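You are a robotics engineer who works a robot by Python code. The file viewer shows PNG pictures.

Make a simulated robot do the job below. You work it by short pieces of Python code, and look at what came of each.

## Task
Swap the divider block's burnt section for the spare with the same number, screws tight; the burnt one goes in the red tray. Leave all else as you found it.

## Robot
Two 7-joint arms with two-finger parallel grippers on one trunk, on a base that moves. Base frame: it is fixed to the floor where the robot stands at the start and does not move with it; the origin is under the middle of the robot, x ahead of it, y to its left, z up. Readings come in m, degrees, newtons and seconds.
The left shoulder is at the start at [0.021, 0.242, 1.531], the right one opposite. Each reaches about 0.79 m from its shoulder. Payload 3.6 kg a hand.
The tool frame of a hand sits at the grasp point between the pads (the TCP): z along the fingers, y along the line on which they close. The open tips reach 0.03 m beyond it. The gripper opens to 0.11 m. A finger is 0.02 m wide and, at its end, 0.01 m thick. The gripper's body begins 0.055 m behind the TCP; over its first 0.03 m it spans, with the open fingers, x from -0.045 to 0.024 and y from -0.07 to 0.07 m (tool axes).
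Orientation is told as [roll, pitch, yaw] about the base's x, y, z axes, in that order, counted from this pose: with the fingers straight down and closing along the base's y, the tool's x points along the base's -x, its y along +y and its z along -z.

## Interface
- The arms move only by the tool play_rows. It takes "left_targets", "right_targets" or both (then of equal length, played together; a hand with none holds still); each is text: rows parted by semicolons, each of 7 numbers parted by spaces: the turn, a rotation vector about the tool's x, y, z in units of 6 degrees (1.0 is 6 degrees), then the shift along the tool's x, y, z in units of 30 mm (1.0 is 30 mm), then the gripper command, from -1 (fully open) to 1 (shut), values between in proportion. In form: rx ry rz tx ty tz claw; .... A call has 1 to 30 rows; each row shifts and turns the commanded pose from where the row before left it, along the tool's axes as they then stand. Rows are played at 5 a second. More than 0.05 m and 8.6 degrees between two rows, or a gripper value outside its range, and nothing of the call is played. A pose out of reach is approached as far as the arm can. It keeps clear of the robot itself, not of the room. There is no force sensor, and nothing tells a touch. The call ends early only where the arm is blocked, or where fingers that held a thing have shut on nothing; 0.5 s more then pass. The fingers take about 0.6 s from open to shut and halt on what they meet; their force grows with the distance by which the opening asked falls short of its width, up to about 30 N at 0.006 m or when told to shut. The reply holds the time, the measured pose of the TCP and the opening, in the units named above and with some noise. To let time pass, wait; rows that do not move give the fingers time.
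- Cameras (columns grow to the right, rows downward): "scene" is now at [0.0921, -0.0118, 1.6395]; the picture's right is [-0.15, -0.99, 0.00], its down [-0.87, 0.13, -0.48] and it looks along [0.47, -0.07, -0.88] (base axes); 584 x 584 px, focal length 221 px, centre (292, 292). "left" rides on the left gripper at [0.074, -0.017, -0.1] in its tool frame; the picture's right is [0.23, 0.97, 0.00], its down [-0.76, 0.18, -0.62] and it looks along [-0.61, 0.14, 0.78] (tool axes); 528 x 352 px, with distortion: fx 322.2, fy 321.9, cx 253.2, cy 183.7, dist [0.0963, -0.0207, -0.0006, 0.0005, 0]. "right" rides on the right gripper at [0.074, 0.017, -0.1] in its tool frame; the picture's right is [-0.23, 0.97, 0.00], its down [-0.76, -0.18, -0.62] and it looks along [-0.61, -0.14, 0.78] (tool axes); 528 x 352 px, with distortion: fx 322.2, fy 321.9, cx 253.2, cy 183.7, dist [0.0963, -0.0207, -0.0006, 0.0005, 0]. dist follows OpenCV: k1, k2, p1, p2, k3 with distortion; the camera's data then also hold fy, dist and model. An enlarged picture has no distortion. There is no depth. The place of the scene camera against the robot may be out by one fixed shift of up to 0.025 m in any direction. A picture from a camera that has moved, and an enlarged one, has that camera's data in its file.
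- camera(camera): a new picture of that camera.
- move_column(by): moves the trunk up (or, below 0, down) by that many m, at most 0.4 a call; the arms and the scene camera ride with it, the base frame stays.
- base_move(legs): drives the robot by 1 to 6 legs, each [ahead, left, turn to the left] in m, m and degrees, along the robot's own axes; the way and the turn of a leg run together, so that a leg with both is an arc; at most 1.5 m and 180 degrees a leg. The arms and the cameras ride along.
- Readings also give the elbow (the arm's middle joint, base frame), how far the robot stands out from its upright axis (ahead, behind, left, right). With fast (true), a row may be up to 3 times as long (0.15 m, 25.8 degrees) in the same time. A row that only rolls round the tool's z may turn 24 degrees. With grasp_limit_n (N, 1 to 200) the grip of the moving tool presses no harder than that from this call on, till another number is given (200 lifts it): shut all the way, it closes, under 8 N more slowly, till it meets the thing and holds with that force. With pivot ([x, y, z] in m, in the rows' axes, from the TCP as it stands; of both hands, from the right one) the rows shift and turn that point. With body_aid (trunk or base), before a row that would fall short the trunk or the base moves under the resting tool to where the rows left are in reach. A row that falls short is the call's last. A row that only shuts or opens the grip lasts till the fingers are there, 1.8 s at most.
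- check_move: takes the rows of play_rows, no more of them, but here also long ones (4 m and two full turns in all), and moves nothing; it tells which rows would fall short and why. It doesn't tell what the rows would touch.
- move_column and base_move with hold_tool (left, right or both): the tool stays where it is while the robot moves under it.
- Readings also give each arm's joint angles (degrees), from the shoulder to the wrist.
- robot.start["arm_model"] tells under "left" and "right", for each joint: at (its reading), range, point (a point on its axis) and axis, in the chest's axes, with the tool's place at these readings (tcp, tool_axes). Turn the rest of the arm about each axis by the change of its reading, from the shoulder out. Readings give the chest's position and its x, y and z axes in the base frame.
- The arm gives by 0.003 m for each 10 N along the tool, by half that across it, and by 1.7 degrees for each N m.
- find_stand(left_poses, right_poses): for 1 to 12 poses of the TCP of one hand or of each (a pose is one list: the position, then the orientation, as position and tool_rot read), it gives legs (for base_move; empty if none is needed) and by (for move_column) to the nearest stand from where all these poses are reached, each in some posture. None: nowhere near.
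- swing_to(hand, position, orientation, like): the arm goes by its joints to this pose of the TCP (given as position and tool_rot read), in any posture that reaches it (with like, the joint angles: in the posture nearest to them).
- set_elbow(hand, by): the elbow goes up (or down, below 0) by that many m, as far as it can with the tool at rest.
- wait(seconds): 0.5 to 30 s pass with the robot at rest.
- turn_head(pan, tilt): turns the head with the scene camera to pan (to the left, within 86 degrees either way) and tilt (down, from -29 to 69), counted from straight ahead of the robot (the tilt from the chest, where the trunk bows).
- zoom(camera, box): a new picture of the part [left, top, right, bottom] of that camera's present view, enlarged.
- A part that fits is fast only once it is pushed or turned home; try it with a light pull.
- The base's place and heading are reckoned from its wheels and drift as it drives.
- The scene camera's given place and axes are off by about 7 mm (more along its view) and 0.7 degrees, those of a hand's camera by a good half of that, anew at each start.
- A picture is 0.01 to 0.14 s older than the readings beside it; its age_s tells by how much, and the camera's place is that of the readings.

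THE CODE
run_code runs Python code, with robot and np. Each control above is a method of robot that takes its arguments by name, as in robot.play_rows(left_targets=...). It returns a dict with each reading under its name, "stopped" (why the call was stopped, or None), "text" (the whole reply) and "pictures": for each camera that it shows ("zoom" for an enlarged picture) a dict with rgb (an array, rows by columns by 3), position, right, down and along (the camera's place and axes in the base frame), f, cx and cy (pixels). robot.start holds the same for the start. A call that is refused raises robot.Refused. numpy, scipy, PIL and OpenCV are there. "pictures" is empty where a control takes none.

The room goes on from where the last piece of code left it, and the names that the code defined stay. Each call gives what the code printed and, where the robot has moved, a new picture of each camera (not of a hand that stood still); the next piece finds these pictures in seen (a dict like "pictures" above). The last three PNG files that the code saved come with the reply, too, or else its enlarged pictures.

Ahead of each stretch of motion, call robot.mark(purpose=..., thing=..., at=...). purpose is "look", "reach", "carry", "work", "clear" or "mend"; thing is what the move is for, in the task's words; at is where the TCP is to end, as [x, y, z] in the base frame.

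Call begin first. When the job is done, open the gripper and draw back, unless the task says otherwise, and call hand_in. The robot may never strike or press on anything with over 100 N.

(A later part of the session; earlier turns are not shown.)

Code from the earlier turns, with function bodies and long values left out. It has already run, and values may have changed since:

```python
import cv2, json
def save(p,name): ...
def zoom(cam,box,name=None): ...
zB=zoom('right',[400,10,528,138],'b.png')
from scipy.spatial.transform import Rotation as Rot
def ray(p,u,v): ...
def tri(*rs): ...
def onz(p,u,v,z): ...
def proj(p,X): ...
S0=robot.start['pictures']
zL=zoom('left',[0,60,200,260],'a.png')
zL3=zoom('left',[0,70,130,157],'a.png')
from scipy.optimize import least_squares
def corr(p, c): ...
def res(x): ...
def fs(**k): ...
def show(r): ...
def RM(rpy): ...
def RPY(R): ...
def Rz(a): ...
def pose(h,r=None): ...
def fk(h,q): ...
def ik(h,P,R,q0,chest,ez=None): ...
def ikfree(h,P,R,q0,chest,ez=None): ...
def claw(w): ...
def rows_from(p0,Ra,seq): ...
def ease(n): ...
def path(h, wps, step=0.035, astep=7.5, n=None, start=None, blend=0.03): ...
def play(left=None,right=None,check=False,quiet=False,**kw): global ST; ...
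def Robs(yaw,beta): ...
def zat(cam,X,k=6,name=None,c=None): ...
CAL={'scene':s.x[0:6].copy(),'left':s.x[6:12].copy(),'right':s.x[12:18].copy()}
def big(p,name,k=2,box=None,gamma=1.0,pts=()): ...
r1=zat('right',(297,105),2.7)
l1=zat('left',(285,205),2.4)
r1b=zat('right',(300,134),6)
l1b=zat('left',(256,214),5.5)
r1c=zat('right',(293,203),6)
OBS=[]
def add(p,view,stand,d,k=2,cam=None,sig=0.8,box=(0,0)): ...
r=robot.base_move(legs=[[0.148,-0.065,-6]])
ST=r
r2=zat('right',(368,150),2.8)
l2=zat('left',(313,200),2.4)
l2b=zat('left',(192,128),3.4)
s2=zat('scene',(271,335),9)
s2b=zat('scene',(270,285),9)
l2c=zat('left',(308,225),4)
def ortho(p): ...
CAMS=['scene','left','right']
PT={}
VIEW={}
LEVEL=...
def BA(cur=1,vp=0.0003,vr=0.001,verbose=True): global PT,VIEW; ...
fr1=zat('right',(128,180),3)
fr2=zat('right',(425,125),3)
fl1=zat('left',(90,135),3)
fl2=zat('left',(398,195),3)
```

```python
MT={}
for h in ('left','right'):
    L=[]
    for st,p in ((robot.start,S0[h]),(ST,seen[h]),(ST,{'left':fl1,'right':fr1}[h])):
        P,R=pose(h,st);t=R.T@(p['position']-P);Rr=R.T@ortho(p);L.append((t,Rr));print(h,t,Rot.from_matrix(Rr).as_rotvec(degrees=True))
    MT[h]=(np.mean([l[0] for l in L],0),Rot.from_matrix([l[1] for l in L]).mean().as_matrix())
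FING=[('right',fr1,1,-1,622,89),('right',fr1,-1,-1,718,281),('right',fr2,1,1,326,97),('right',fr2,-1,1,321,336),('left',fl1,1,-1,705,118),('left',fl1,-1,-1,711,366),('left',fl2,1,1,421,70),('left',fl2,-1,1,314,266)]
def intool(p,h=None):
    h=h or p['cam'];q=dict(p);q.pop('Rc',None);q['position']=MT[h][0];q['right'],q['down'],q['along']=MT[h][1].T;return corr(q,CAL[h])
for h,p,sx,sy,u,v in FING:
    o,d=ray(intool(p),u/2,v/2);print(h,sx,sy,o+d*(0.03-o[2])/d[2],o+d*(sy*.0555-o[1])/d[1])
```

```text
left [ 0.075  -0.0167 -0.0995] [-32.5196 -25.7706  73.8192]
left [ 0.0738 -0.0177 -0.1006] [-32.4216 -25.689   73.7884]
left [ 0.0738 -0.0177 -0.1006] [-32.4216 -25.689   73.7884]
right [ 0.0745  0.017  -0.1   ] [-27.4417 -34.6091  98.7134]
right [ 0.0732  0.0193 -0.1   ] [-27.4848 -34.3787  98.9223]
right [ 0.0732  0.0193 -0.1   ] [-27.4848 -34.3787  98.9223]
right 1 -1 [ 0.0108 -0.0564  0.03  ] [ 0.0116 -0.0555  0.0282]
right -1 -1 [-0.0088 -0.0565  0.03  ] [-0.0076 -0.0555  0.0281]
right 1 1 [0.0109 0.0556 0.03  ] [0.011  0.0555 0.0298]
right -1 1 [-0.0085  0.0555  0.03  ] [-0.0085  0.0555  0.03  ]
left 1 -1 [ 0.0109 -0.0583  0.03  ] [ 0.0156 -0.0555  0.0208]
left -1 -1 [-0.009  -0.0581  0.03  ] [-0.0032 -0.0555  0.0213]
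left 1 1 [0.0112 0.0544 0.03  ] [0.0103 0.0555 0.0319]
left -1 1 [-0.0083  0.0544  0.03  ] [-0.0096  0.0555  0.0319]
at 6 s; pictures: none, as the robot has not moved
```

```python
c=robot.camera(camera='right');print(c.keys(),c['text'])
for i in range(3):
    ST=robot.wait(seconds=0.5)
    for h in ('left','right'):
        p=robot.camera(camera=h)['pictures'][h];P,R=pose(h)
        print(h,P,ST[h+'_tool_rot'],p['position'],R.T@(p['position']-P),Rot.from_matrix(R.T@ortho(p)).as_rotvec(degrees=True))
    print(ST['robot x, y, heading'],ST['chest position'])
print(fl1['position'],fr1['position'],r2['position'])
```

```text
dict_keys(['stopped', 'text', 'taken', 'pictures']) taken
left [0.4893 0.0594 1.044 ] [-2.8, -21.2, -74.2] [0.4484 0.1575 1.1118] [ 0.0739 -0.0176 -0.1006] [-32.3933 -25.6703  73.7789]
right [ 0.5092 -0.233   1.127 ] [-0.1, 0.1, -6.1] [ 0.4385 -0.206   1.227 ] [ 0.0733  0.0192 -0.0999] [-27.5554 -34.4151  98.9138]
[0.1456, -0.0751, -6.1] [0.1497, -0.0744, 1.5304]
left [0.49   0.0594 1.0433] [-2.9, -21.1, -74.2] [0.4487 0.1563 1.1127] [ 0.0725 -0.0185 -0.1016] [-32.6219 -25.8463  73.8812]
right [ 0.5087 -0.2329  1.1275] [-0.1, 0.1, -6.1] [ 0.4379 -0.2066  1.2273] [ 0.0734  0.0185 -0.0997] [-27.5443 -34.4523  98.8544]
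[0.1456, -0.0751, -6.1] [0.15, -0.0746, 1.5304]
left [0.4901 0.0593 1.0433] [-2.9, -21.1, -74.2] [0.4488 0.1563 1.1127] [ 0.0726 -0.0185 -0.1016] [-32.6167 -25.849   73.8769]
right [ 0.5088 -0.233   1.1274] [-0.1, 0.1, -6.1] [ 0.4381 -0.2067  1.2273] [ 0.0733  0.0185 -0.0998] [-27.5448 -34.4419  98.8577]
[0.1456, -0.0751, -6.1] [0.1501, -0.0747, 1.5304]
[0.4479 0.1577 1.1119] [ 0.438  -0.2056  1.2273] [ 0.438  -0.2056  1.2273]
at 8 s; pictures: scene
```

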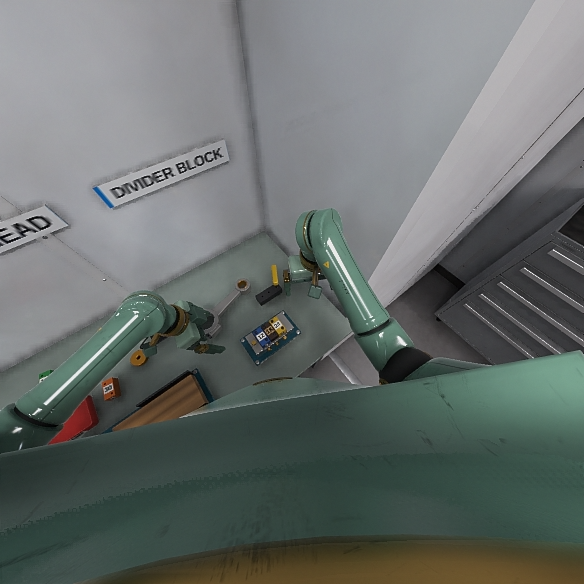

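```python
def subpix(p,uv,w=5):
    g=cv2.cvtColor(p['rgb'],cv2.COLOR_RGB2GRAY).astype(np.float32)
    c=(np.array(uv,np.float32)-0.5).reshape(-1,1,2).copy()
    cv2.cornerSubPix(g,c,(w,w),(-1,-1),(3,40,0.01));return c.reshape(-1,2)+0.5
l3=zat('left',(192,128),3.4);r3=zat('right',(368,150),2.8)
def shift(a,b,box):
    ga,gb=[cv2.cvtColor(x['rgb'],cv2.COLOR_RGB2GRAY).astype(np.float32)[box[1]:box[3],box[0]:box[2]] for x in (a,b)]
    W=np.eye(2,3,dtype=np.float32);cv2.findTransformECC(ga,gb,W,cv2.MOTION_TRANSLATION);return W[:,2]
def fromtcp(p,st):
    h=p['cam'];P,R=pose(h,st);q=dict(p);q.pop('Rc',None);q['position']=P+R@MT[h][0];q['right'],q['down'],q['along']=(R@MT[h][1]).T;return q
for a,b,n,box in ((l2b,l3,'18n',(120,150,380,340)),(r2,r3,'HtNR',(140,50,250,180))):
    print('seen',shift(a,b,box),'by cam',proj(b,PT[n])-proj(a,PT[n]),'by tcp',proj(fromtcp(b,ST),PT[n])-proj(fromtcp(a,r),PT[n]))
print(ST['text'])
```

```text
seen [-1.8705 -0.1915] by cam [ 0.8023 -7.5786] by tcp [-3.5381  1.1473]
seen [ 0.5831 -0.7388] by cam [ 2.5087 -0.4101] by tcp [0.7875 0.6304]
time_s: 8.0
left_position: [0.4901, 0.0593, 1.0433]
left_tool_rot: [-2.9, -21.1, -74.2]
left_grip_width: 0.1099
left_joint angles: [6.4, 33.8, -37.4, 102.4, 68.0, -82.6, -9.9]
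left_elbow: [0.267, 0.3155, 1.2652]
right_position: [0.5088, -0.233, 1.1274]
right_tool_rot: [-0.1, 0.1, -6.1]
right_grip_width: 0.1099
right_joint angles: [13.3, -1.8, -21.2, 99.6, 123.5, 147.7, 142.4]
right_elbow: [0.2405, -0.3081, 1.232]
trunk travel left (down, up): [-0.644, 0.119]
robot x, y, heading: [0.1456, -0.0751, -6.1]
stands out: [0.434, 0.311, 0.479, 0.298]
chest position: [0.1501, -0.0747, 1.5304]
chest axes: [[0.9941, -0.1083, -0.0035], [0.1083, 0.9941, -0.0001], [0.0035, -0.0003, 1.0]]
head pan, tilt: [-8.4, 61.4]
at 8 s; pictures: 093_zoom.png, 095_zoom.png
```

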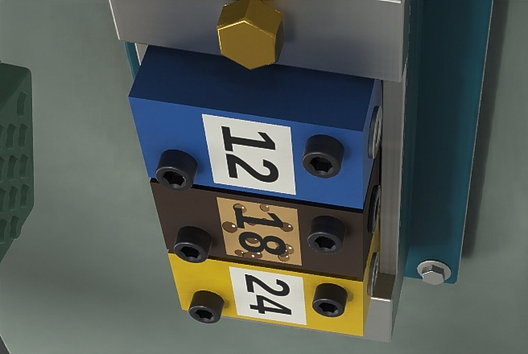

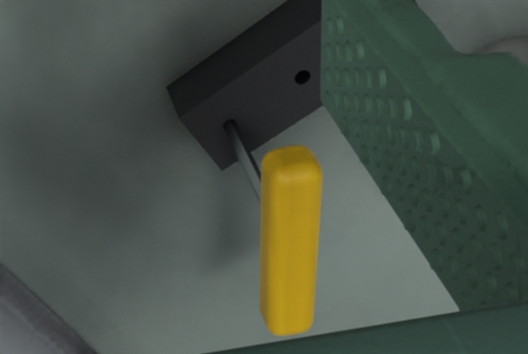

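```python
MT['left']=(np.array([0.074,-0.0173,-0.1]),Rot.from_rotvec([-32.52,-25.78,73.83],degrees=True).as_matrix())
MT['right']=(np.array([0.074,0.0173,-0.1]),Rot.from_rotvec([-27.5,-34.48,98.83],degrees=True).as_matrix())
def fix(p,st):
    h=p['cam']
    if h=='scene' or p.get('fixed'): return p
    P,R=pose(h,st);Ra=R@MT[h][1];Rb=ortho(p)
    Rn=Ra@Rot.from_rotvec(0.2*Rot.from_matrix(Ra.T@Rb).as_rotvec()).as_matrix()
    p['position']=0.85*(P+R@MT[h][0])+0.15*p['position'];p['right'],p['down'],p['along']=Rn.T;p['Rc']=Rn;p['fixed']=True
    return p
st1={'left_position':[0.3295,0.1668,1.0443],'left_tool_rot':[-2.8,-21.1,-68.2],'right_position':[0.3822,-0.1201,1.1268],'right_tool_rot':[0,0.1,0]}
for p in (zB,zL,zL3): fix(p,robot.start)
for p in (r1,r1b,r1c,l1,l1b): fix(p,st1)
for p in (r2,l2,l2b,l2c): fix(p,r)
def corr(p,c):
    R=ortho(p);R2=R@Rot.from_rotvec(c[3:6]).as_matrix()
    q=dict(p);q['position']=np.array(p['position'])+R@c[:3];q['right'],q['down'],q['along']=R2.T;q['Rc']=R2
    return q
def cc(p,v=None): return corr(p,CAL[p['cam']]+(VIEW[v] if v else 0))
def zat(cam,X,k=6,name=None,gamma=.7):
    p=robot.camera(camera=cam)['pictures'][cam];p['cam']=cam
    u,v=proj(cc(fix(p,ST)),X) if len(X)==3 else X
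    H,W=p['rgb'].shape[:2];w,h=W/k,H/k
    u=min(max(u,w/2),W-w/2);v=min(max(v,h/2),H-h/2)
    z=zoom(cam,[int(round(u-w/2)),int(round(v-h/2)),int(round(u+w/2)),int(round(v+h/2))]);z['cam']=cam
    if name: big(z,name,2,gamma=gamma)
    return fix(z,ST)
def BA(cur=1,verbose=True):
    global PT,VIEW,FG
    cnt={}
    for o in OBS: cnt.setdefault(o[0],set()).add(o[4])
    nm=[n for n in cnt if len(cnt[n])>1];O=[o for o in OBS if o[0] in nm];vs=sorted({o[4] for o in O});ns=max(o[5] for o in O)+1
    ip=np.array([nm.index(o[0]) for o in O]);iv=np.array([vs.index(o[4]) for o in O]);ic=np.array([CAMS.index(o[1]['cam']) for o in O]);ist=np.array([o[5] for o in O])
    Rc=np.array([ortho(o[1]) for o in O]);Pc=np.array([o[1]['position'] for o in O]);f=np.array([o[1]['f'] for o in O]);uv=np.array([[o[2]-o[1]['cx'],o[3]-o[1]['cy']] for o in O]);sg=np.array([o[6] for o in O])
    a=21;b=a+6*len(vs);c=b+3*ns;c0=np.array([.5,-.1,0])
    vsig=np.array([[.001]*3+[.0018]*3 if v[0]=='s' else [.00035]*3+[.001]*3 for v in vs])
    fc=np.array([CAMS.index(g[0]) for g in FING]);fs_=np.array([[g[2],g[3],1] for g in FING]);fR=np.array([MT[g[0]][1] for g in FING]);fP=np.array([MT[g[0]][0] for g in FING]);ff=np.array([g[1]['f'] for g in FING]);fuv=np.array([[g[4]/2-g[1]['cx'],g[5]/2-g[1]['cy']] for g in FING])
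    def res(x):
        C=x[:18].reshape(3,6);G=x[18:21];V=x[a:b].reshape(-1,6);S=x[b:c].reshape(-1,3);P=x[c:].reshape(-1,3)
        X=Rot.from_rotvec(S[ist,2:3]*[0,0,1]).apply(P[ip]-c0)+c0+S[ist]*[1,1,0]
        k=C[ic]+V[iv];d=np.einsum('nji,nj->ni',Rc,X-Pc)-k[:,:3];d=Rot.from_rotvec(-k[:,3:]).apply(d)
        e=(d[:,:2]/d[:,2:]*f[:,None]-uv)/sg[:,None]
        k=C[fc];d=np.einsum('nji,nj->ni',fR,fs_*(G+[.01,.0555,.03])-fP)-k[:,:3];d=Rot.from_rotvec(-k[:,3:]).apply(d)
        e2=(d[:,:2]/d[:,2:]*ff[:,None]-fuv)/1.0
        pr=[e2.ravel(),G/[.001,.0005,.001],(C/np.array([[.014]*3+[.008]*3,[.003]*3+[.005]*3,[.003]*3+[.005]*3])).ravel(),(V/vsig).ravel(),(S/np.where(np.arange(ns)==cur,1e-5,0.01)[:,None]).ravel()]
        for g in LEVEL:
            z=np.array([P[nm.index(n),2] for n in g if n in nm]);pr.append((z-z.mean())/0.0002)
        return np.concatenate([e.ravel()]+pr)
    P0=[PT[n] if n in PT else tri(*[ray(cc(o[1]),o[2],o[3]) for o in O if o[0]==n])[0] for n in nm]
    x0=np.concatenate([CAL[k] for k in CAMS]+[np.zeros(c-18)]+P0)
    s=least_squares(res,x0,x_scale=0.001,loss='soft_l1',f_scale=2.5);x=s.x;FG=x[18:21]+[.01,.0555,.03]
    sd=np.sqrt(np.diag(np.linalg.inv(s.jac.T@s.jac)))
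    for i,k in enumerate(CAMS): CAL[k]=x[6*i:6*i+6].copy();print(k,(CAL[k]*1000).round(2),'sd',(sd[6*i:6*i+6]*1000).round(1))
    PT={n:x[c+3*i:c+3*i+3] for i,n in enumerate(nm)};VIEW={v:x[a+6*i:a+6*i+6] for i,v in enumerate(vs)}
    e=s.fun[:2*len(O)].reshape(-1,2);print('rms',np.sqrt((e**2).mean()),'FG',FG,s.fun[2*len(O):2*len(O)+16].round(1),'stands',x[b:c]*1000,'bad',[(o[0],o[4],ee.round(1)) for o,ee in zip(O,e) if np.abs(ee).max()>2.5])
    if verbose:
        for v in vs: print(v,(VIEW[v]*1000).round(2))
    for i,n in enumerate(nm):
        if n in ('18n','18f','18FL','18FR','h1','h2','h3','HbNL'):print(n,PT[n],(sd[c+3*i:c+3*i+3]*1000).round(1))
OBS[:]=[o for o in OBS if not(o[0]=='12FL' and o[4]=='s0')]
BA()
# key handle: rounded box fitted to the yellow outlines by support lines
def outline(p,seed):
    hsv=cv2.cvtColor(p['rgb'],cv2.COLOR_RGB2HSV);m=((hsv[...,1]>130)&(hsv[...,0]>15)&(hsv[...,0]<35)&(hsv[...,2]>50)).astype(np.uint8)
    n,lab=cv2.connectedComponents(m);ys,xs=np.nonzero(lab==lab[int(seed[1]),int(seed[0])]);return np.c_[xs,ys]+0.5
DIRS=np.array([[np.cos(a),np.sin(a)] for a in np.radians(np.arange(0,360,6))])
def fit_handle(views,x0,size=None):
    sup=[(p,(outline(p,sd)@DIRS.T).max(0)+0.2) for p,sd in views]
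    sg=np.array([[i,j,k] for i in(-1,1) for j in(-1,1) for k in(-1,1)])
    def res(x):
        sz=x[6:10] if size is None else size
        R=Rot.from_euler('xyz',x[3:6]).as_matrix();Cn=x[:3]+(sg*(sz[:3]-sz[3]))@R.T;out=[]
        for p,s in sup:
            nc=np.c_[DIRS*p['f'],-(s-DIRS@[p['cx'],p['cy']])];nc/=np.linalg.norm(nc,axis=1)[:,None];nw=nc@ortho(p).T
            out.append((((Cn-p['position'])@nw.T).max(0)+sz[3])*1000)
        out.append(x[3:5]*30);return np.concatenate(out)
    s=least_squares(res,x0,x_scale=0.001);print('rms mm',np.sqrt((s.fun**2).mean()),s.x[:3],np.degrees(s.x[3:6]),s.x[6:]);return s.x
HK=fit_handle([(cc(r2,'r2'),(290,250)),(cc(l2c,'l2'),(260,290)),(cc(s2b,'s2'),(335,200))],[.664,-.163,.96,0,0,-.2,.04,.008,.008,.004])
```

```text
scene [ 8.54  2.12 18.68 -3.3  10.9   6.21] sd [2.1 1.9 2.4 2.6 3.  2.2]
left [ 0.23 -2.86  1.99  0.2   0.46  4.99] sd [0.3 0.6 1.  1.6 2.  1.1]
right [-4.4   4.28 -5.59  0.33 -6.4   0.25] sd [0.4 0.6 1.1 2.  2.5 1.1]
rms 0.539149123192145 FG [0.0098 0.0561 0.0301] [-0.5 -0.3  0.2 -0.3 -0.1  0.4  0.5  1.   0.5  0.1 -0.2 -1.1 -0.2  0.1 -0.4  0.5] stands [ 2.129  -0.1305  1.7159 -0.      0.     -0.    ] bad []
l0 [-0.18  0.07 -0.06 -0.16 -0.54 -0.18]
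l1 [ 0.38  0.   -0.27 -0.18  0.8   0.18]
l2 [ 0.02  0.24  0.17  0.02  0.17 -0.43]
r0 [-0.06  0.01  0.14 -0.22 -0.35 -0.13]
r1 [-0.14 -0.38 -0.1   0.31 -0.25 -0.45]
r2 [ 0.11 -0.16 -0.07  0.56  0.42 -0.11]
s0 [ 0.49 -0.26  0.25 -0.49  0.34 -0.12]
s2 [-0.45  0.27 -0.17  0.32  0.14  0.42]
18FL [ 0.5088 -0.0753  0.9212] [0.5 0.6 0.9]
18FR [ 0.5198 -0.103   0.922 ] [0.5 0.6 0.9]
18n [ 0.472  -0.114   0.9274] [0.5 0.6 0.9]
18f [ 0.503  -0.0863  0.9273] [0.5 0.6 0.9]
HbNL [ 0.6161 -0.0911  0.8496] [0.8 0.7 1.1]
h1 [ 0.6402 -0.1028  0.8795] [0.8 0.7 1.1]
h2 [ 0.6515 -0.1306  0.8795] [0.8 0.7 1.1]
h3 [ 0.665  -0.1631  0.8795] [0.9 0.8 1.1]
rms mm 0.17321003461293488 [ 0.6671 -0.1623  0.9651] [ 0.031   1.1242 -7.6057] [0.0396 0.0086 0.0096 0.0055]
at 8 s; pictures: none, as the robot has not moved
```

```python
def ikw(h,P,R,q0,cz,ez=None,free=True):
    Rb=Rz(-6.2);ch=np.array([0.150,-0.0747,cz])
    q,e,el=(ikfree if free else ik)(h,Rb.T@(np.array(P)-ch)+ch,Rb.T@R,np.array(q0,float),ch,ez);return q,e,(Rb@(el-ch)+ch).round(3)
for cz in (1.36,1.34):
  for n,P,y in [('mid',[.57,-.19,1.06],-7),('key',[.667,-.162,.949],-7),('keyup',[.667,-.162,1.04],-7),('near',[.472,-.114,1.015],0),('nearup',[.472,-.114,1.04],0),('far',[.503,-.086,1.02],0)]:
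    for ez in (0.9,1.3): print(cz,n,ez,*ikw('right',P,RM([0,0,y]),[40,0,0,90,110,150,120.],cz,ez))
sr=path('right',[([0.585,-0.185,1.06],RM([0,0,-7.6]),claw(0.06))])
play(right=sr,check=True)
```

```text
1.36 mid 0.9 [ 40.   6. -40.  92. 138. 164. 154.] 0.0 [ 0.359 -0.352  1.136]
1.36 mid 1.3 [ 46.  12. -50.  92. 164. 148. 176.] 0.0 [ 0.374 -0.383  1.159]
1.36 key 0.9 [ 48. -18. -14.  36. 146. 105. 170.] 0.1 [ 0.392 -0.242  1.186]
1.36 key 1.3 [ 48. -23.   3.  36. 130. 103. 165.] 0.0 [ 0.388 -0.223  1.189]
1.36 keyup 0.9 [ 48. -18. -14.  54. 131. 132. 155.] 0.0 [ 0.392 -0.242  1.185]
1.36 keyup 1.3 [ 54.  -6. -40.  54. 164. 126. 172.] 0.0 [ 0.411 -0.293  1.199]
1.36 near 0.9 [ 28.   2. -51. 104. 132. 164. 160.] 0.0 [ 0.306 -0.323  1.092]
1.36 near 1.3 [ 38.   9. -63. 104. 164. 144. 190.] 0.0 [ 0.344 -0.361  1.124]
1.36 nearup 0.9 [ 36.   5. -57. 106. 142. 164. 169.] 0.0 [ 0.337 -0.343  1.115]
1.36 nearup 1.3 [ 42.   9. -64. 106. 164. 149. 189.] 0.0 [ 0.358 -0.363  1.136]
1.36 far 0.9 [ 28.  -8. -45.  94. 122. 164. 151.] 0.0 [ 0.311 -0.272  1.099]
1.36 far 1.3 [ 41.   2. -62.  94. 164. 142. 188.] 0.0 [ 0.36  -0.326  1.134]
1.34 mid 0.9 [ 45.   9. -44.  93. 146. 164. 159.] 0.0 [ 0.374 -0.368  1.134]
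1.34 mid 1.3 [ 49.  12. -51.  93. 164. 152. 175.] 0.0 [ 0.383 -0.387  1.15 ]
1.34 key 0.9 [ 47. -17. -14.  41. 143. 111. 167.] 0.1 [ 0.39  -0.243  1.161]
1.34 key 1.3 [ 47. -23.   1.  41. 128. 110. 162.] 0.0 [ 0.385 -0.221  1.165]
1.34 keyup 0.9 [ 49. -18. -14.  56. 127. 138. 151.] 0.0 [ 0.395 -0.241  1.17 ]
1.34 keyup 1.3 [ 56.  -5. -41.  56. 164. 131. 171.] 0.0 [ 0.415 -0.298  1.186]
1.34 near 0.9 [ 34.   5. -56. 106. 141. 164. 167.] 0.0 [ 0.332 -0.339  1.09 ]
1.34 near 1.3 [ 41.   9. -63. 106. 164. 148. 189.] 0.0 [ 0.355 -0.363  1.114]
1.34 nearup 0.9 [ 41.   7. -59. 108. 149. 164. 174.] 0.0 [ 0.356 -0.352  1.113]
1.34 nearup 1.3 [ 45.   9. -64. 108. 164. 153. 188.] 0.0 [ 0.368 -0.364  1.127]
1.34 far 0.9 [ 35.  -3. -52.  96. 134. 164. 161.] 0.0 [ 0.34  -0.297  1.097]
1.34 far 1.3 [ 44.   2. -62.  96. 164. 146. 187.] 0.0 [ 0.37  -0.328  1.124]
every row is in reach
at 8 s; pictures: scene
```

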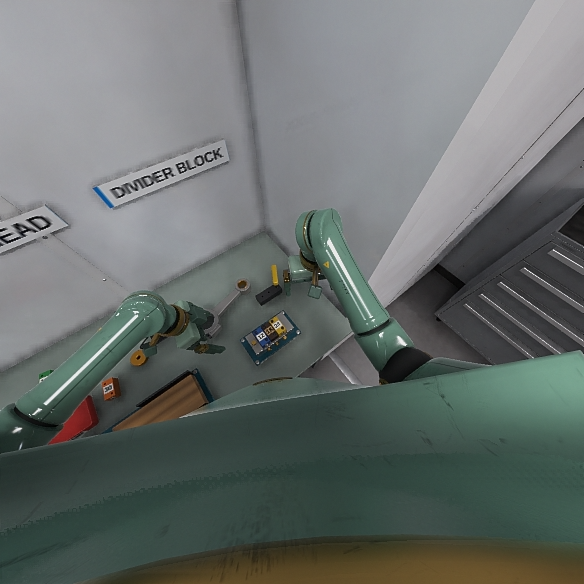

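```python
robot.mark(purpose='reach',thing='hex key',at=[0.667,-0.162,0.949])
r=play(right=path('right',[([0.595,-0.178,1.06],RM([0,0,-7.6]),claw(0.07))]))
if np.linalg.norm(pose('right')[0]-[0.595,-0.178,1.06])<0.02:
    ST=robot.move_column(by=-0.17,hold_tool='both');print(ST['text'])
```

```text
right [0.5952, -0.1777, 1.0586] [0.3, -0.2, -7.6] w 0.0702 q [28.8, -11.3, -21.2, 59.8, 145.5, 109.6, 170.0] elbow [0.3188, -0.2642, 1.2777]
NOTE None ["right joints allow a turn about the tool's z of: [0.0, -350.0]"]
time_s: 12.8
left_position: [0.4901, 0.0592, 1.0449]
left_tool_rot: [-2.8, -21.0, -74.2]
left_grip_width: 0.1099
left_joint angles: [20.6, 45.6, -36.2, 130.0, 92.4, -107.4, 21.7]
left_elbow: [0.3274, 0.3609, 1.1489]
right_position: [0.5954, -0.178, 1.0589]
right_tool_rot: [0.2, -0.2, -7.6]
right_grip_width: 0.0702
right_joint angles: [43.9, 2.8, -40.6, 87.6, 141.9, 158.5, 158.8]
right_elbow: [0.379, -0.3397, 1.1464]
trunk travel left (down, up): [-0.474, 0.289]
robot x, y, heading: [0.1456, -0.0751, -6.1]
stands out: [0.508, 0.311, 0.528, 0.309]
chest position: [0.1621, -0.0769, 1.3611]
chest axes: [[0.9934, -0.1082, -0.0375], [0.1083, 0.9941, -0.0001], [0.0373, -0.004, 0.9993]]
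head pan, tilt: [-8.4, 61.4]
at 13 s; pictures: scene, right
```

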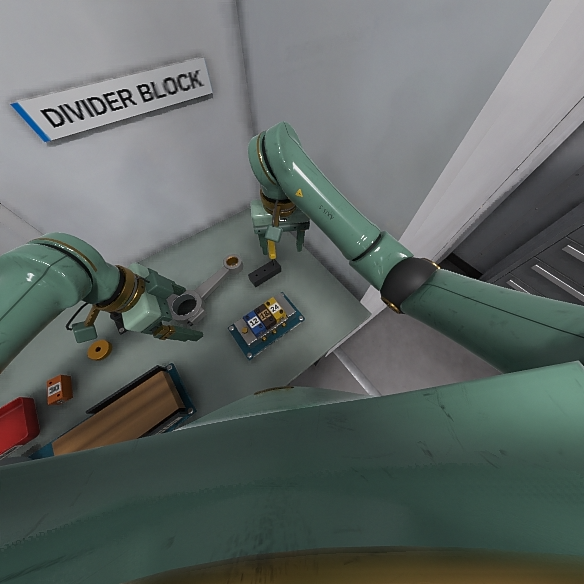

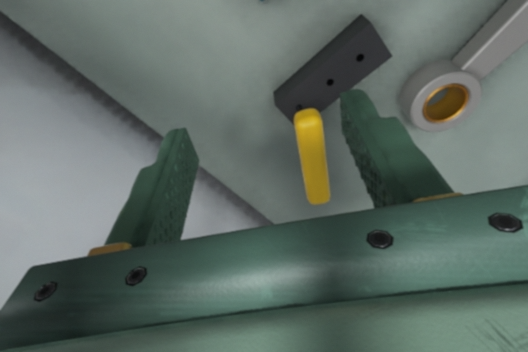

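```python
r4=zat('right',(333,66),3,'a.png',.6);r4b=zat('right',(312,157),3.2)
s4=zat('scene',(265,317),10,'b.png');s4b=zat('scene',(266,265),10,'c.png',.6)
l4=zat('left',(308,225),4);l4b=zat('left',(192,128),3.4);l4c=zat('left',(313,200),2.4)
print(shift(l2b,l4b,(120,150,380,340)),shift(l2,l4c,(200,10,350,190)))
for p in (r4,s4b): print({n:(proj(cc(p),PT[n])*2).round(0).tolist() for n in PT if n[0] in 'Hh'})
print({n:(proj(cc(s4),PT[n])*2).round(0).tolist() for n in PT if n[0] in 'L'})
```

```text
[-1.7499 -1.4765] [ 0.2656 -0.2109]
{'HtNL': [752.0, 94.0], 'HtFL': [887.0, 292.0], 'HtNR': [185.0, 574.0], 'HbNL': [696.0, 43.0], 'HbNR': [174.0, 498.0], 'HbFL': [822.0, 230.0], 'h1': [695.0, 299.0], 'h2': [519.0, 441.0], 'h3': [332.0, 593.0], 'HtFR': [328.0, 725.0]}
{'HtNL': [345.0, 944.0], 'HtFL': [216.0, 784.0], 'HtNR': [885.0, 611.0], 'HbNL': [372.0, 1043.0], 'HbNR': [893.0, 717.0], 'HbFL': [247.0, 887.0], 'h1': [391.0, 795.0], 'h2': [555.0, 696.0], 'h3': [742.0, 582.0], 'HtFR': [753.0, 462.0]}
{'L12NR': [493.0, 698.0], 'L12FR': [397.0, 566.0], 'L12FL': [223.0, 684.0], 'L18NL': [533.0, 670.0], 'L18NR': [703.0, 554.0], 'L18FR': [606.0, 426.0], 'L18FL': [437.0, 541.0], 'L24NL': [742.0, 526.0], 'L24NR': [906.0, 415.0], 'L24FR': [808.0, 292.0], 'L24FL': [645.0, 402.0], 'L12NL': [318.0, 817.0]}
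at 13 s; pictures: a.png, b.png, c.png
```

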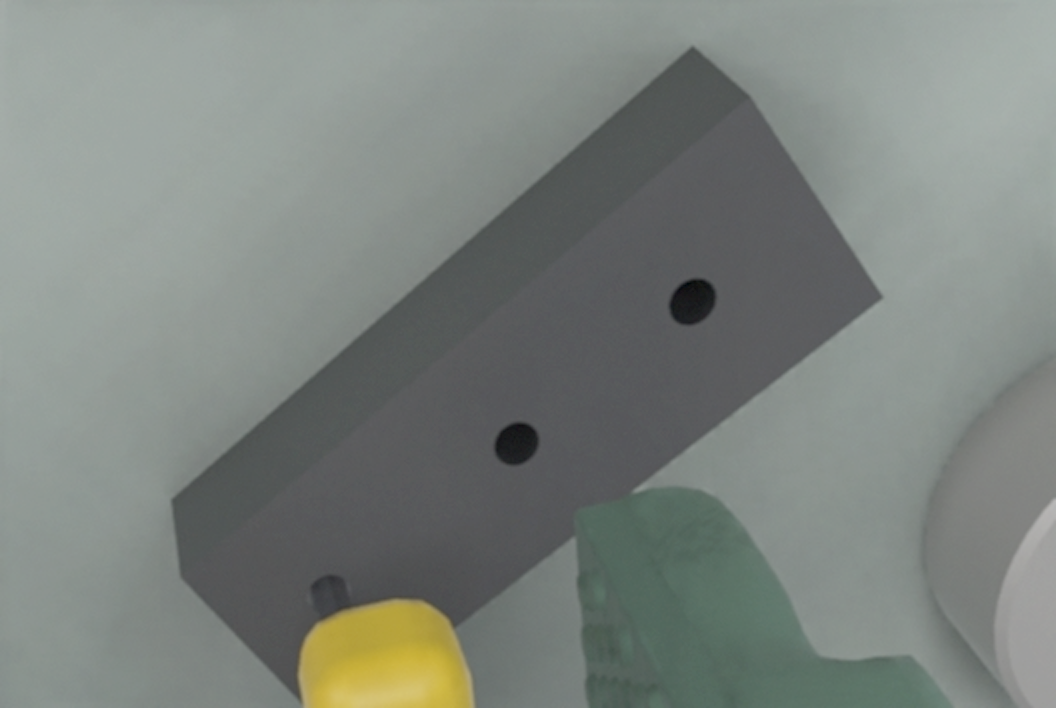

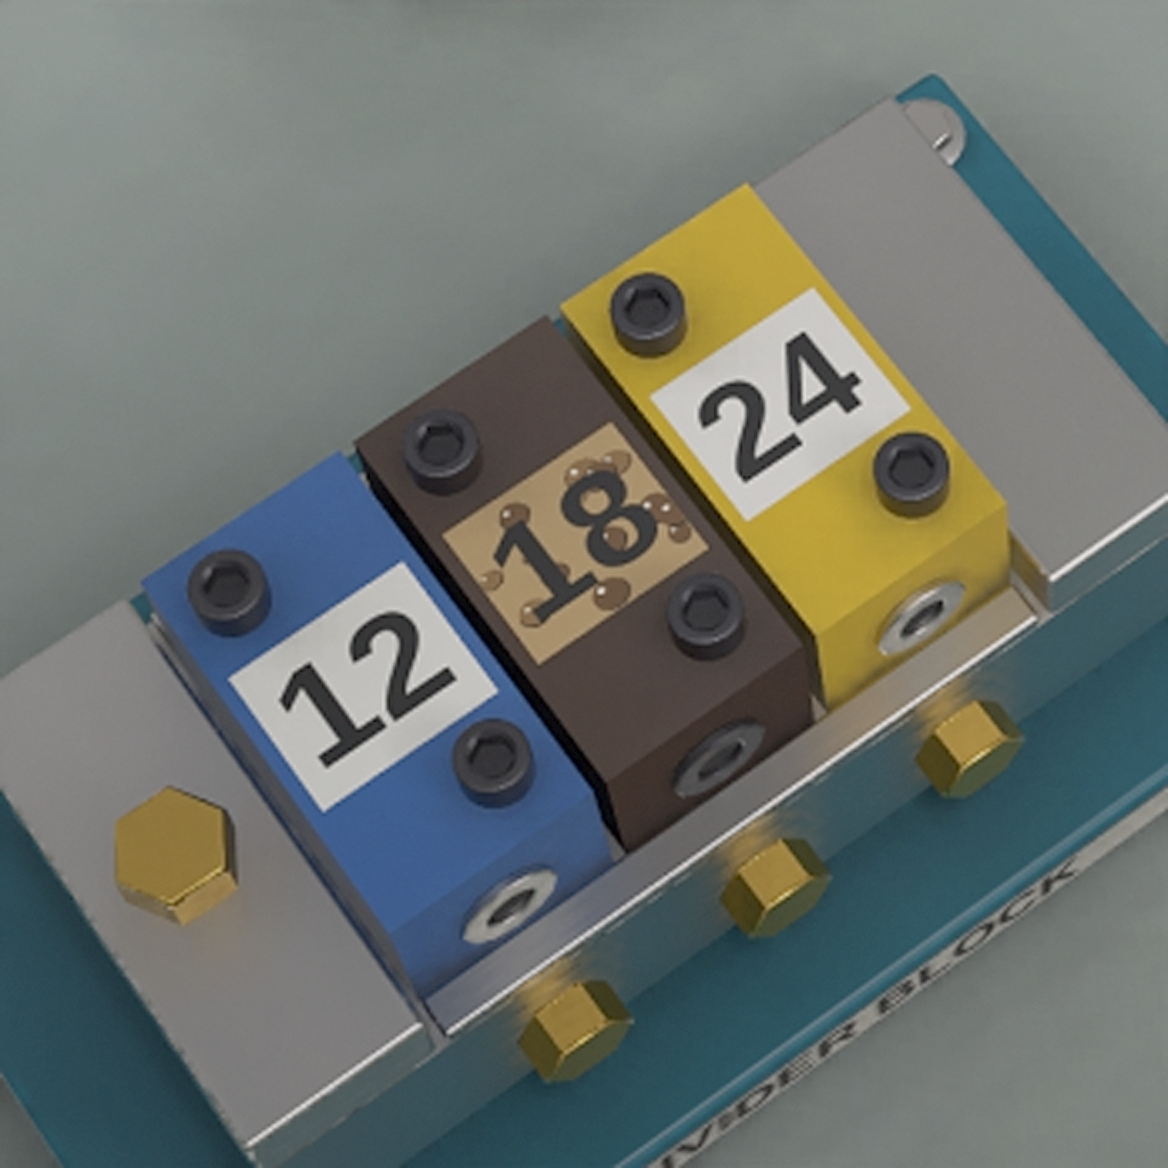

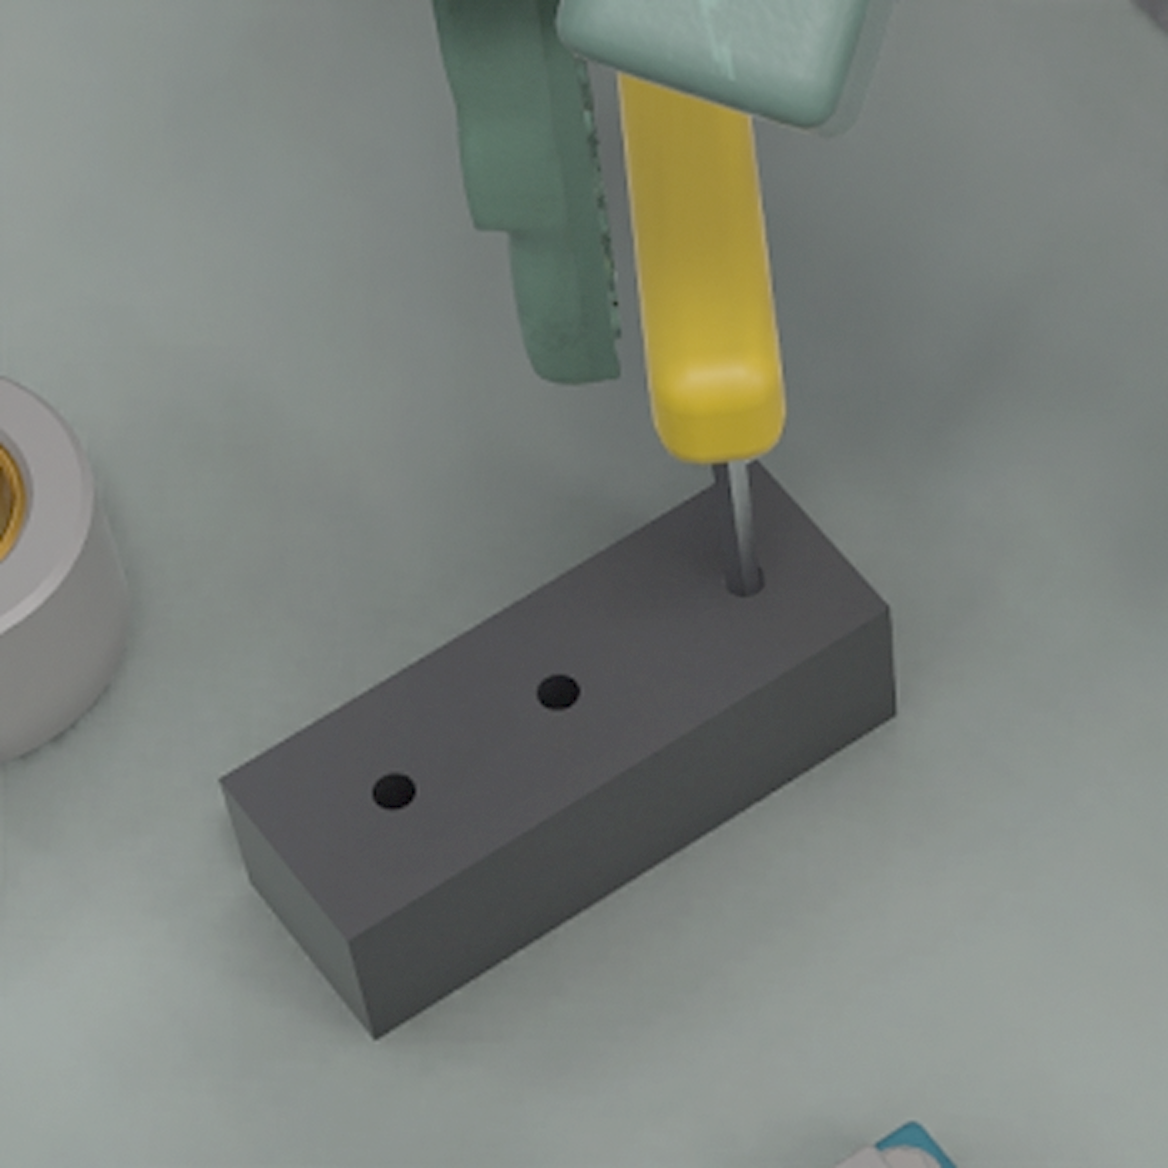

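```python
add(r4,'r4',1,{'HtNL':(750,96),'HtFL':(884,297),'HtNR':(181,576),'HbNL':(693,45),'HbNR':(171,500),'h1':(693,301),'h2':(516.5,443.5),'h3':(329,595)})
add(s4b,'s4',1,{'HtNL':(349,939),'HtFL':(219,780),'HtNR':(888,606),'HbNL':(375,1040),'HbNR':(897,713),'HbFL':(251,884),'h1':(394,791),'h2':(558,692),'h3':(744,579)},sig=1.2)
LAB=[n for n in PT if n[0]=='L']
def auto(p,names,off=(0,0),w=5):
    g=np.array([proj(cc(p),PT[n]) for n in names])+off;c=subpix(p,g,w+2);c=subpix(p,g+np.median(c-g,0),w)
    ok=np.linalg.norm(c-g-np.median(c-g,0),axis=1)<1.8
    print('auto',ok.sum(),'of',len(names),'offset',np.median(c-g,0)+off)
    return {n:tuple(c[i]) for i,n in enumerate(names) if ok[i]}
add(s4,'s4',1,auto(s4,LAB,(2,-3),7),1,sig=1.2)
add(s4,'s4',1,{'18n':(706,607),'18f':(439,443),'12n':(491,753),'12f':(226,583),'24n':(912,466),'24f':(647,305),'brass':(170,842),'12FL':(141,584),'12FR':(341,449),'18FL':(354,444),'18FR':(546,314),'24FR':(747,182)},sig=1.2)
add(l4b,'l4',1,auto(l4b,LAB),1)
for o in list(OBS):
    if o[1] is l2 and o[0][0] in 'Hh': OBS.append((o[0],l4c,o[2]+.27,o[3]-.21,'l4',1,.8))
BA()
HK=fit_handle([(cc(r2,'r2'),(290,250)),(cc(l4,'l4'),(260,290)),(cc(s2b,'s2'),(335,200)),(cc(r4b,'r4'),(264,177))],HK)
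def ang(p,c,vs,z):
    X=np.array([onz(p,u/2,v/2,z) for u,v in vs]);X-=X.mean(0);a=np.arctan2(X[:,1],X[:,0])
    return (np.degrees(np.angle(np.exp(6j*a).mean()))/6).round(1),np.linalg.norm(X,axis=1).mean().round(5)
print('18n',ang(cc(r1b,'r1'),0,[(377,257),(358,281),(323,280),(308,253),(327,230),(361,231)],.9274),ang(cc(l2b,'l2'),0,[(406,503),(398,517),(375,517),(362,503),(370,488),(393,489)],.9274))
print('18f',ang(cc(r1b,'r1'),0,[(736,490),(716,511),(681,508),(667,483),(687,462),(721,465)],.9274),ang(cc(l2b,'l2'),0,[(677,484),(668,499),(645,499),(632,484),(642,469),(665,469)],.9274))
l5=zat('left',(PT['18n']+PT['18f'])/2,7,'a.png',.6)
l6=zat('left',PT['h3']+[0,0,.04],6,'b.png',.8)
```

```text
auto 12 of 12 offset [ 2.7977 -2.7572]
auto 7 of 12 offset [0.8668 0.1697]
scene [ 7.94  4.02 18.63 -0.86 11.66  6.95] sd [1.7 1.5 2.  2.2 2.6 1.8]
left [ 0.29 -2.99  2.16 -0.27  0.07  4.96] sd [0.3 0.6 1.  1.5 1.8 1.1]
right [-4.32  4.01 -5.46 -0.92 -6.81  0.29] sd [0.4 0.6 1.  1.7 2.2 1. ]
rms 0.5219711261975476 FG [0.0098 0.056  0.0302] [-0.5 -0.3  0.2 -0.4 -0.1  0.4  0.4  1.   0.4  0.1 -0.2 -1.1 -0.2  0.  -0.3  0.5] stands [ 2.2558 -0.1229  1.7206 -0.      0.     -0.    ] bad []
l0 [-0.22  0.11 -0.07 -0.26 -0.66 -0.24]
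l1 [ 0.43  0.01 -0.33 -0.16  1.2   0.31]
l2 [ 0.01  0.29 -0.02 -0.07  0.6  -0.31]
l4 [-0.04 -0.06  0.31  0.1  -0.77 -0.15]
r0 [-0.06 -0.    0.12 -0.18 -0.33 -0.14]
r1 [-0.17 -0.38 -0.21  0.32 -0.43 -0.3 ]
r2 [ 0.05 -0.12 -0.05  0.42  0.2  -0.1 ]
r4 [ 0.15 -0.07  0.05  0.08  0.45 -0.13]
s0 [ 0.63 -0.59  0.44 -0.76  0.28 -0.46]
s2 [-0.25  0.1  -0.33  0.33  0.19  0.05]
s4 [-0.32  0.5  -0.02  0.38  0.04  0.75]
18FL [ 0.5089 -0.0755  0.9212] [0.4 0.5 0.8]
18FR [ 0.52   -0.1032  0.9219] [0.4 0.5 0.9]
18n [ 0.4722 -0.1142  0.9273] [0.5 0.5 0.8]
18f [ 0.5031 -0.0864  0.9273] [0.4 0.5 0.8]
HbNL [ 0.6165 -0.0914  0.8495] [0.6 0.5 1. ]
h1 [ 0.6406 -0.1031  0.8793] [0.6 0.5 0.9]
h2 [ 0.652  -0.131   0.8794] [0.6 0.5 0.9]
h3 [ 0.6654 -0.1635  0.8793] [0.7 0.6 1. ]
rms mm 0.21342030218029218 [ 0.6672 -0.1627  0.9649] [-0.0568  1.1027 -7.7147] [0.0396 0.0086 0.0095 0.0054]
18n (np.float64(15.0), np.float64(0.00294)) (np.float64(27.5), np.float64(0.00367))
18f (np.float64(13.7), np.float64(0.00303)) (np.float64(29.7), np.float64(0.00357))
at 13 s; pictures: a.png, b.png
```

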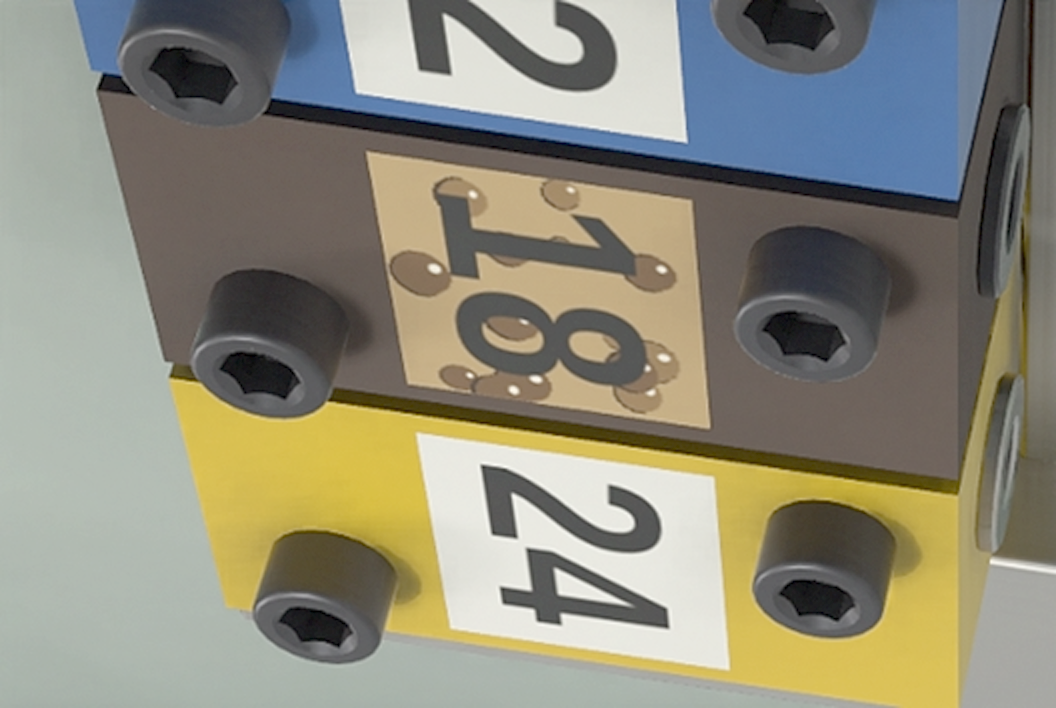

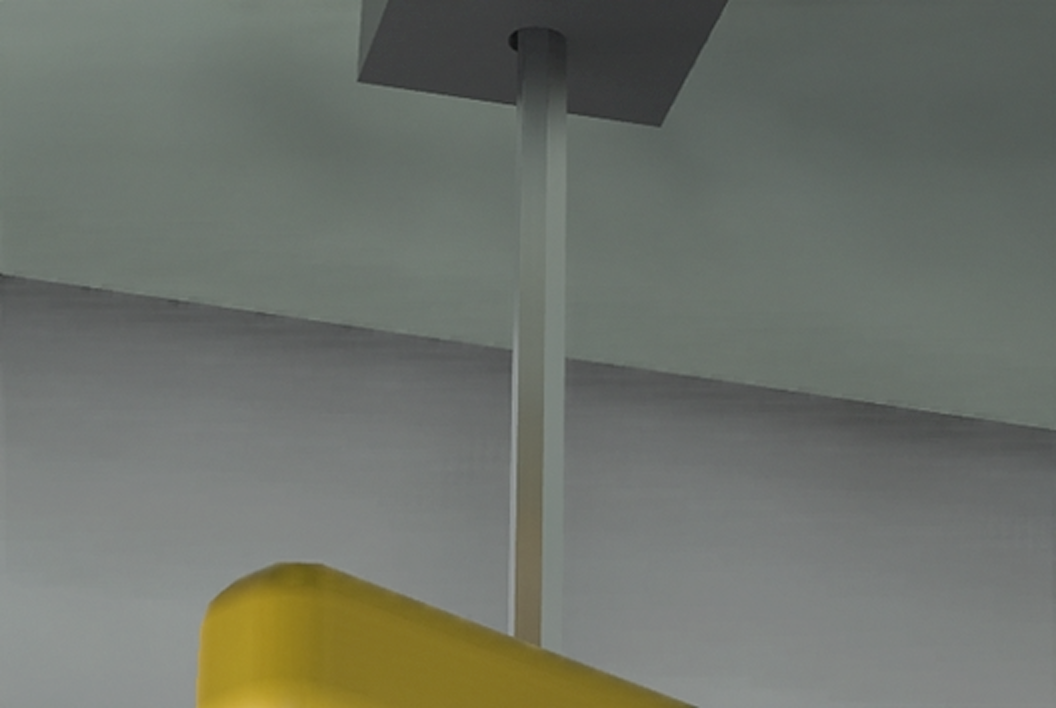

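```python
def projN(p,X):
    d=(np.asarray(X)-p['position'])@ortho(p);return np.stack([p['cx']+p['f']*d[...,0]/d[...,2],p['cy']+p['f']*d[...,1]/d[...,2]],-1)
def rect(p,C,half=0.007,N=420):
    g=(np.arange(N)+.5)/N*2*half-half;X=np.stack([C[0]+g[None,:]+0*g[:,None],C[1]-g[:,None]+0*g[None,:],np.full((N,N),C[2])],-1)
    uv=(projN(p,X)-.5).astype(np.float32);return cv2.remap(p['rgb'],uv[...,0],uv[...,1],cv2.INTER_CUBIC)
def hexang(p,C):
    a=np.radians(np.arange(0,360,2));rr=np.linspace(.0026,.0032,7)
    X=np.stack([C[0]+rr[:,None]*np.cos(a),C[1]+rr[:,None]*np.sin(a),np.full((7,180),C[2])],-1);uv=(projN(p,X)-.5).astype(np.float32)
    g=cv2.remap(p['rgb'].mean(2).astype(np.float32),uv[...,0],uv[...,1],cv2.INTER_CUBIC).mean(0)
    h=(-g*np.exp(6j*a)).mean();return round(float(np.degrees(np.angle(h))/6),1),round(float(abs(h)),1)
rowsI=[]
for n in ('18n','18f'):
    ims=[]
    for p,v in ((r1b,'r1'),(l5,'l4'),(s4,'s4')):
        C=PT[n]+(np.array([.00225,-.0001,0]) if v=='r1' else 0);q=cc(p,v);print(n,v,hexang(q,C));ims.append(rect(q,C))
    rowsI.append(np.hstack(ims))
im=np.vstack(rowsI);save((255*np.clip(im/150.,0,1)**.7).astype(np.uint8),'a.png')
print(np.degrees(np.arctan2(*(PT['12n']-PT['24n'])[[1,0]]))-90,np.degrees(np.arctan2(*(PT['h1']-PT['h3'])[[1,0]]))-90)
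```

```text
18n r1 (13.7, 2.0)
18n l4 (21.6, 3.2)
18n s4 (14.1, 1.3)
18f r1 (11.8, 2.9)
18f l4 (19.6, 3.1)
18f s4 (11.9, 1.1)
22.269470507811874 22.348120970448264
at 13 s; pictures: a.png
```

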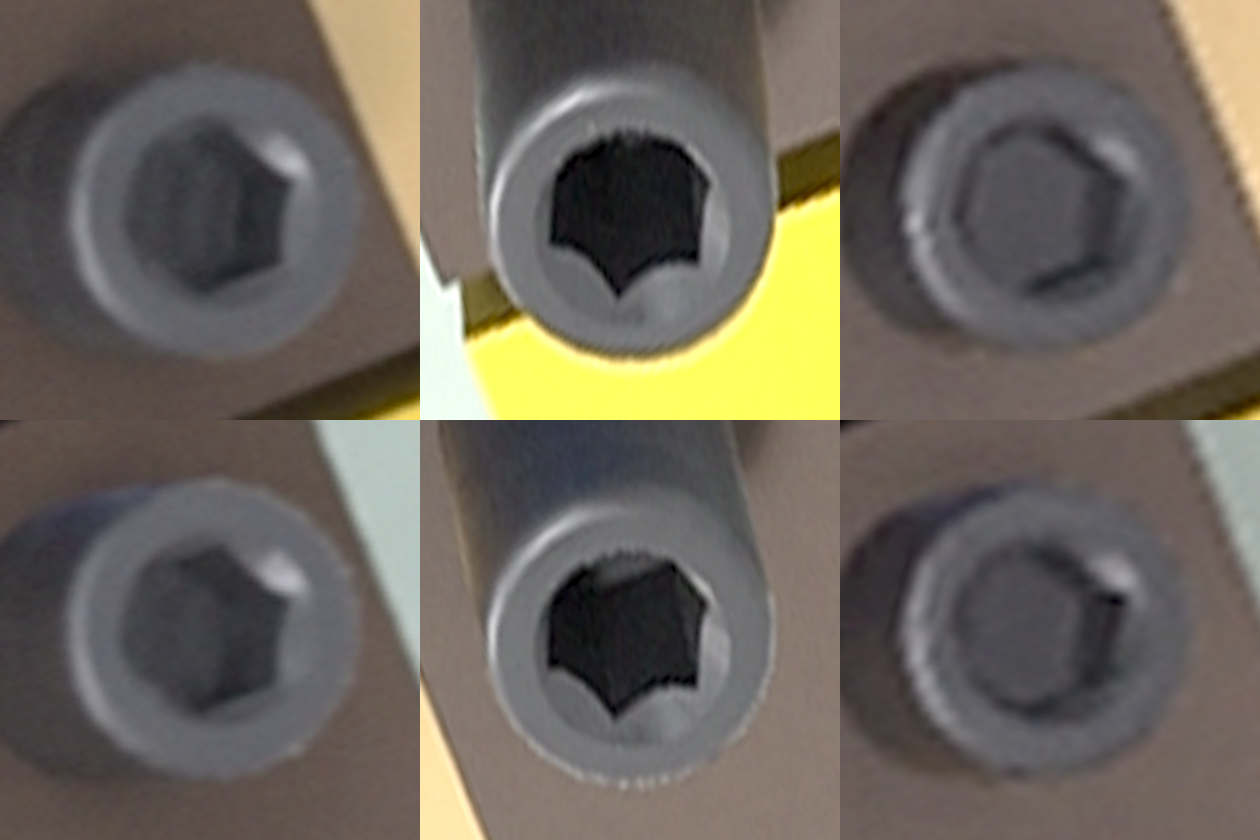

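```python
Rk=RM([0,1.1,-7.7]);Pk=HK[:3]+Rk[:,2]*0.016
robot.mark(purpose='reach',thing='hex key',at=Pk.tolist())
sr=path('right',[(Pk-Rk[:,2]*0.075,Rk,claw(0.05)),(Pk,Rk,claw(0.04))],step=0.03)
c=play(right=sr,check=True)
if 'every row' in c['text']:
    play(right=sr);print(Pk)
    l7=zat('left',(308,225),3.5,'a.png');r7=zat('right',(255,200),1.6,'b.png');s7=zat('scene',HK[:3]-[0,0,.03],8,'c.png')
```

```text
every row is in reach
right [0.6668, -0.1621, 0.9496] [-0.3, 1.5, -7.6] w 0.0391 q [47.3, -18.9, -10.3, 41.0, 139.1, 110.1, 166.7] elbow [0.3972, -0.2362, 1.1749]
NOTE None ["right joints allow a turn about the tool's z of: [0.0, -350.0]"]
[ 0.6669 -0.1626  0.9489]
at 15 s; pictures: scene, right, a.png, b.png, c.png
```

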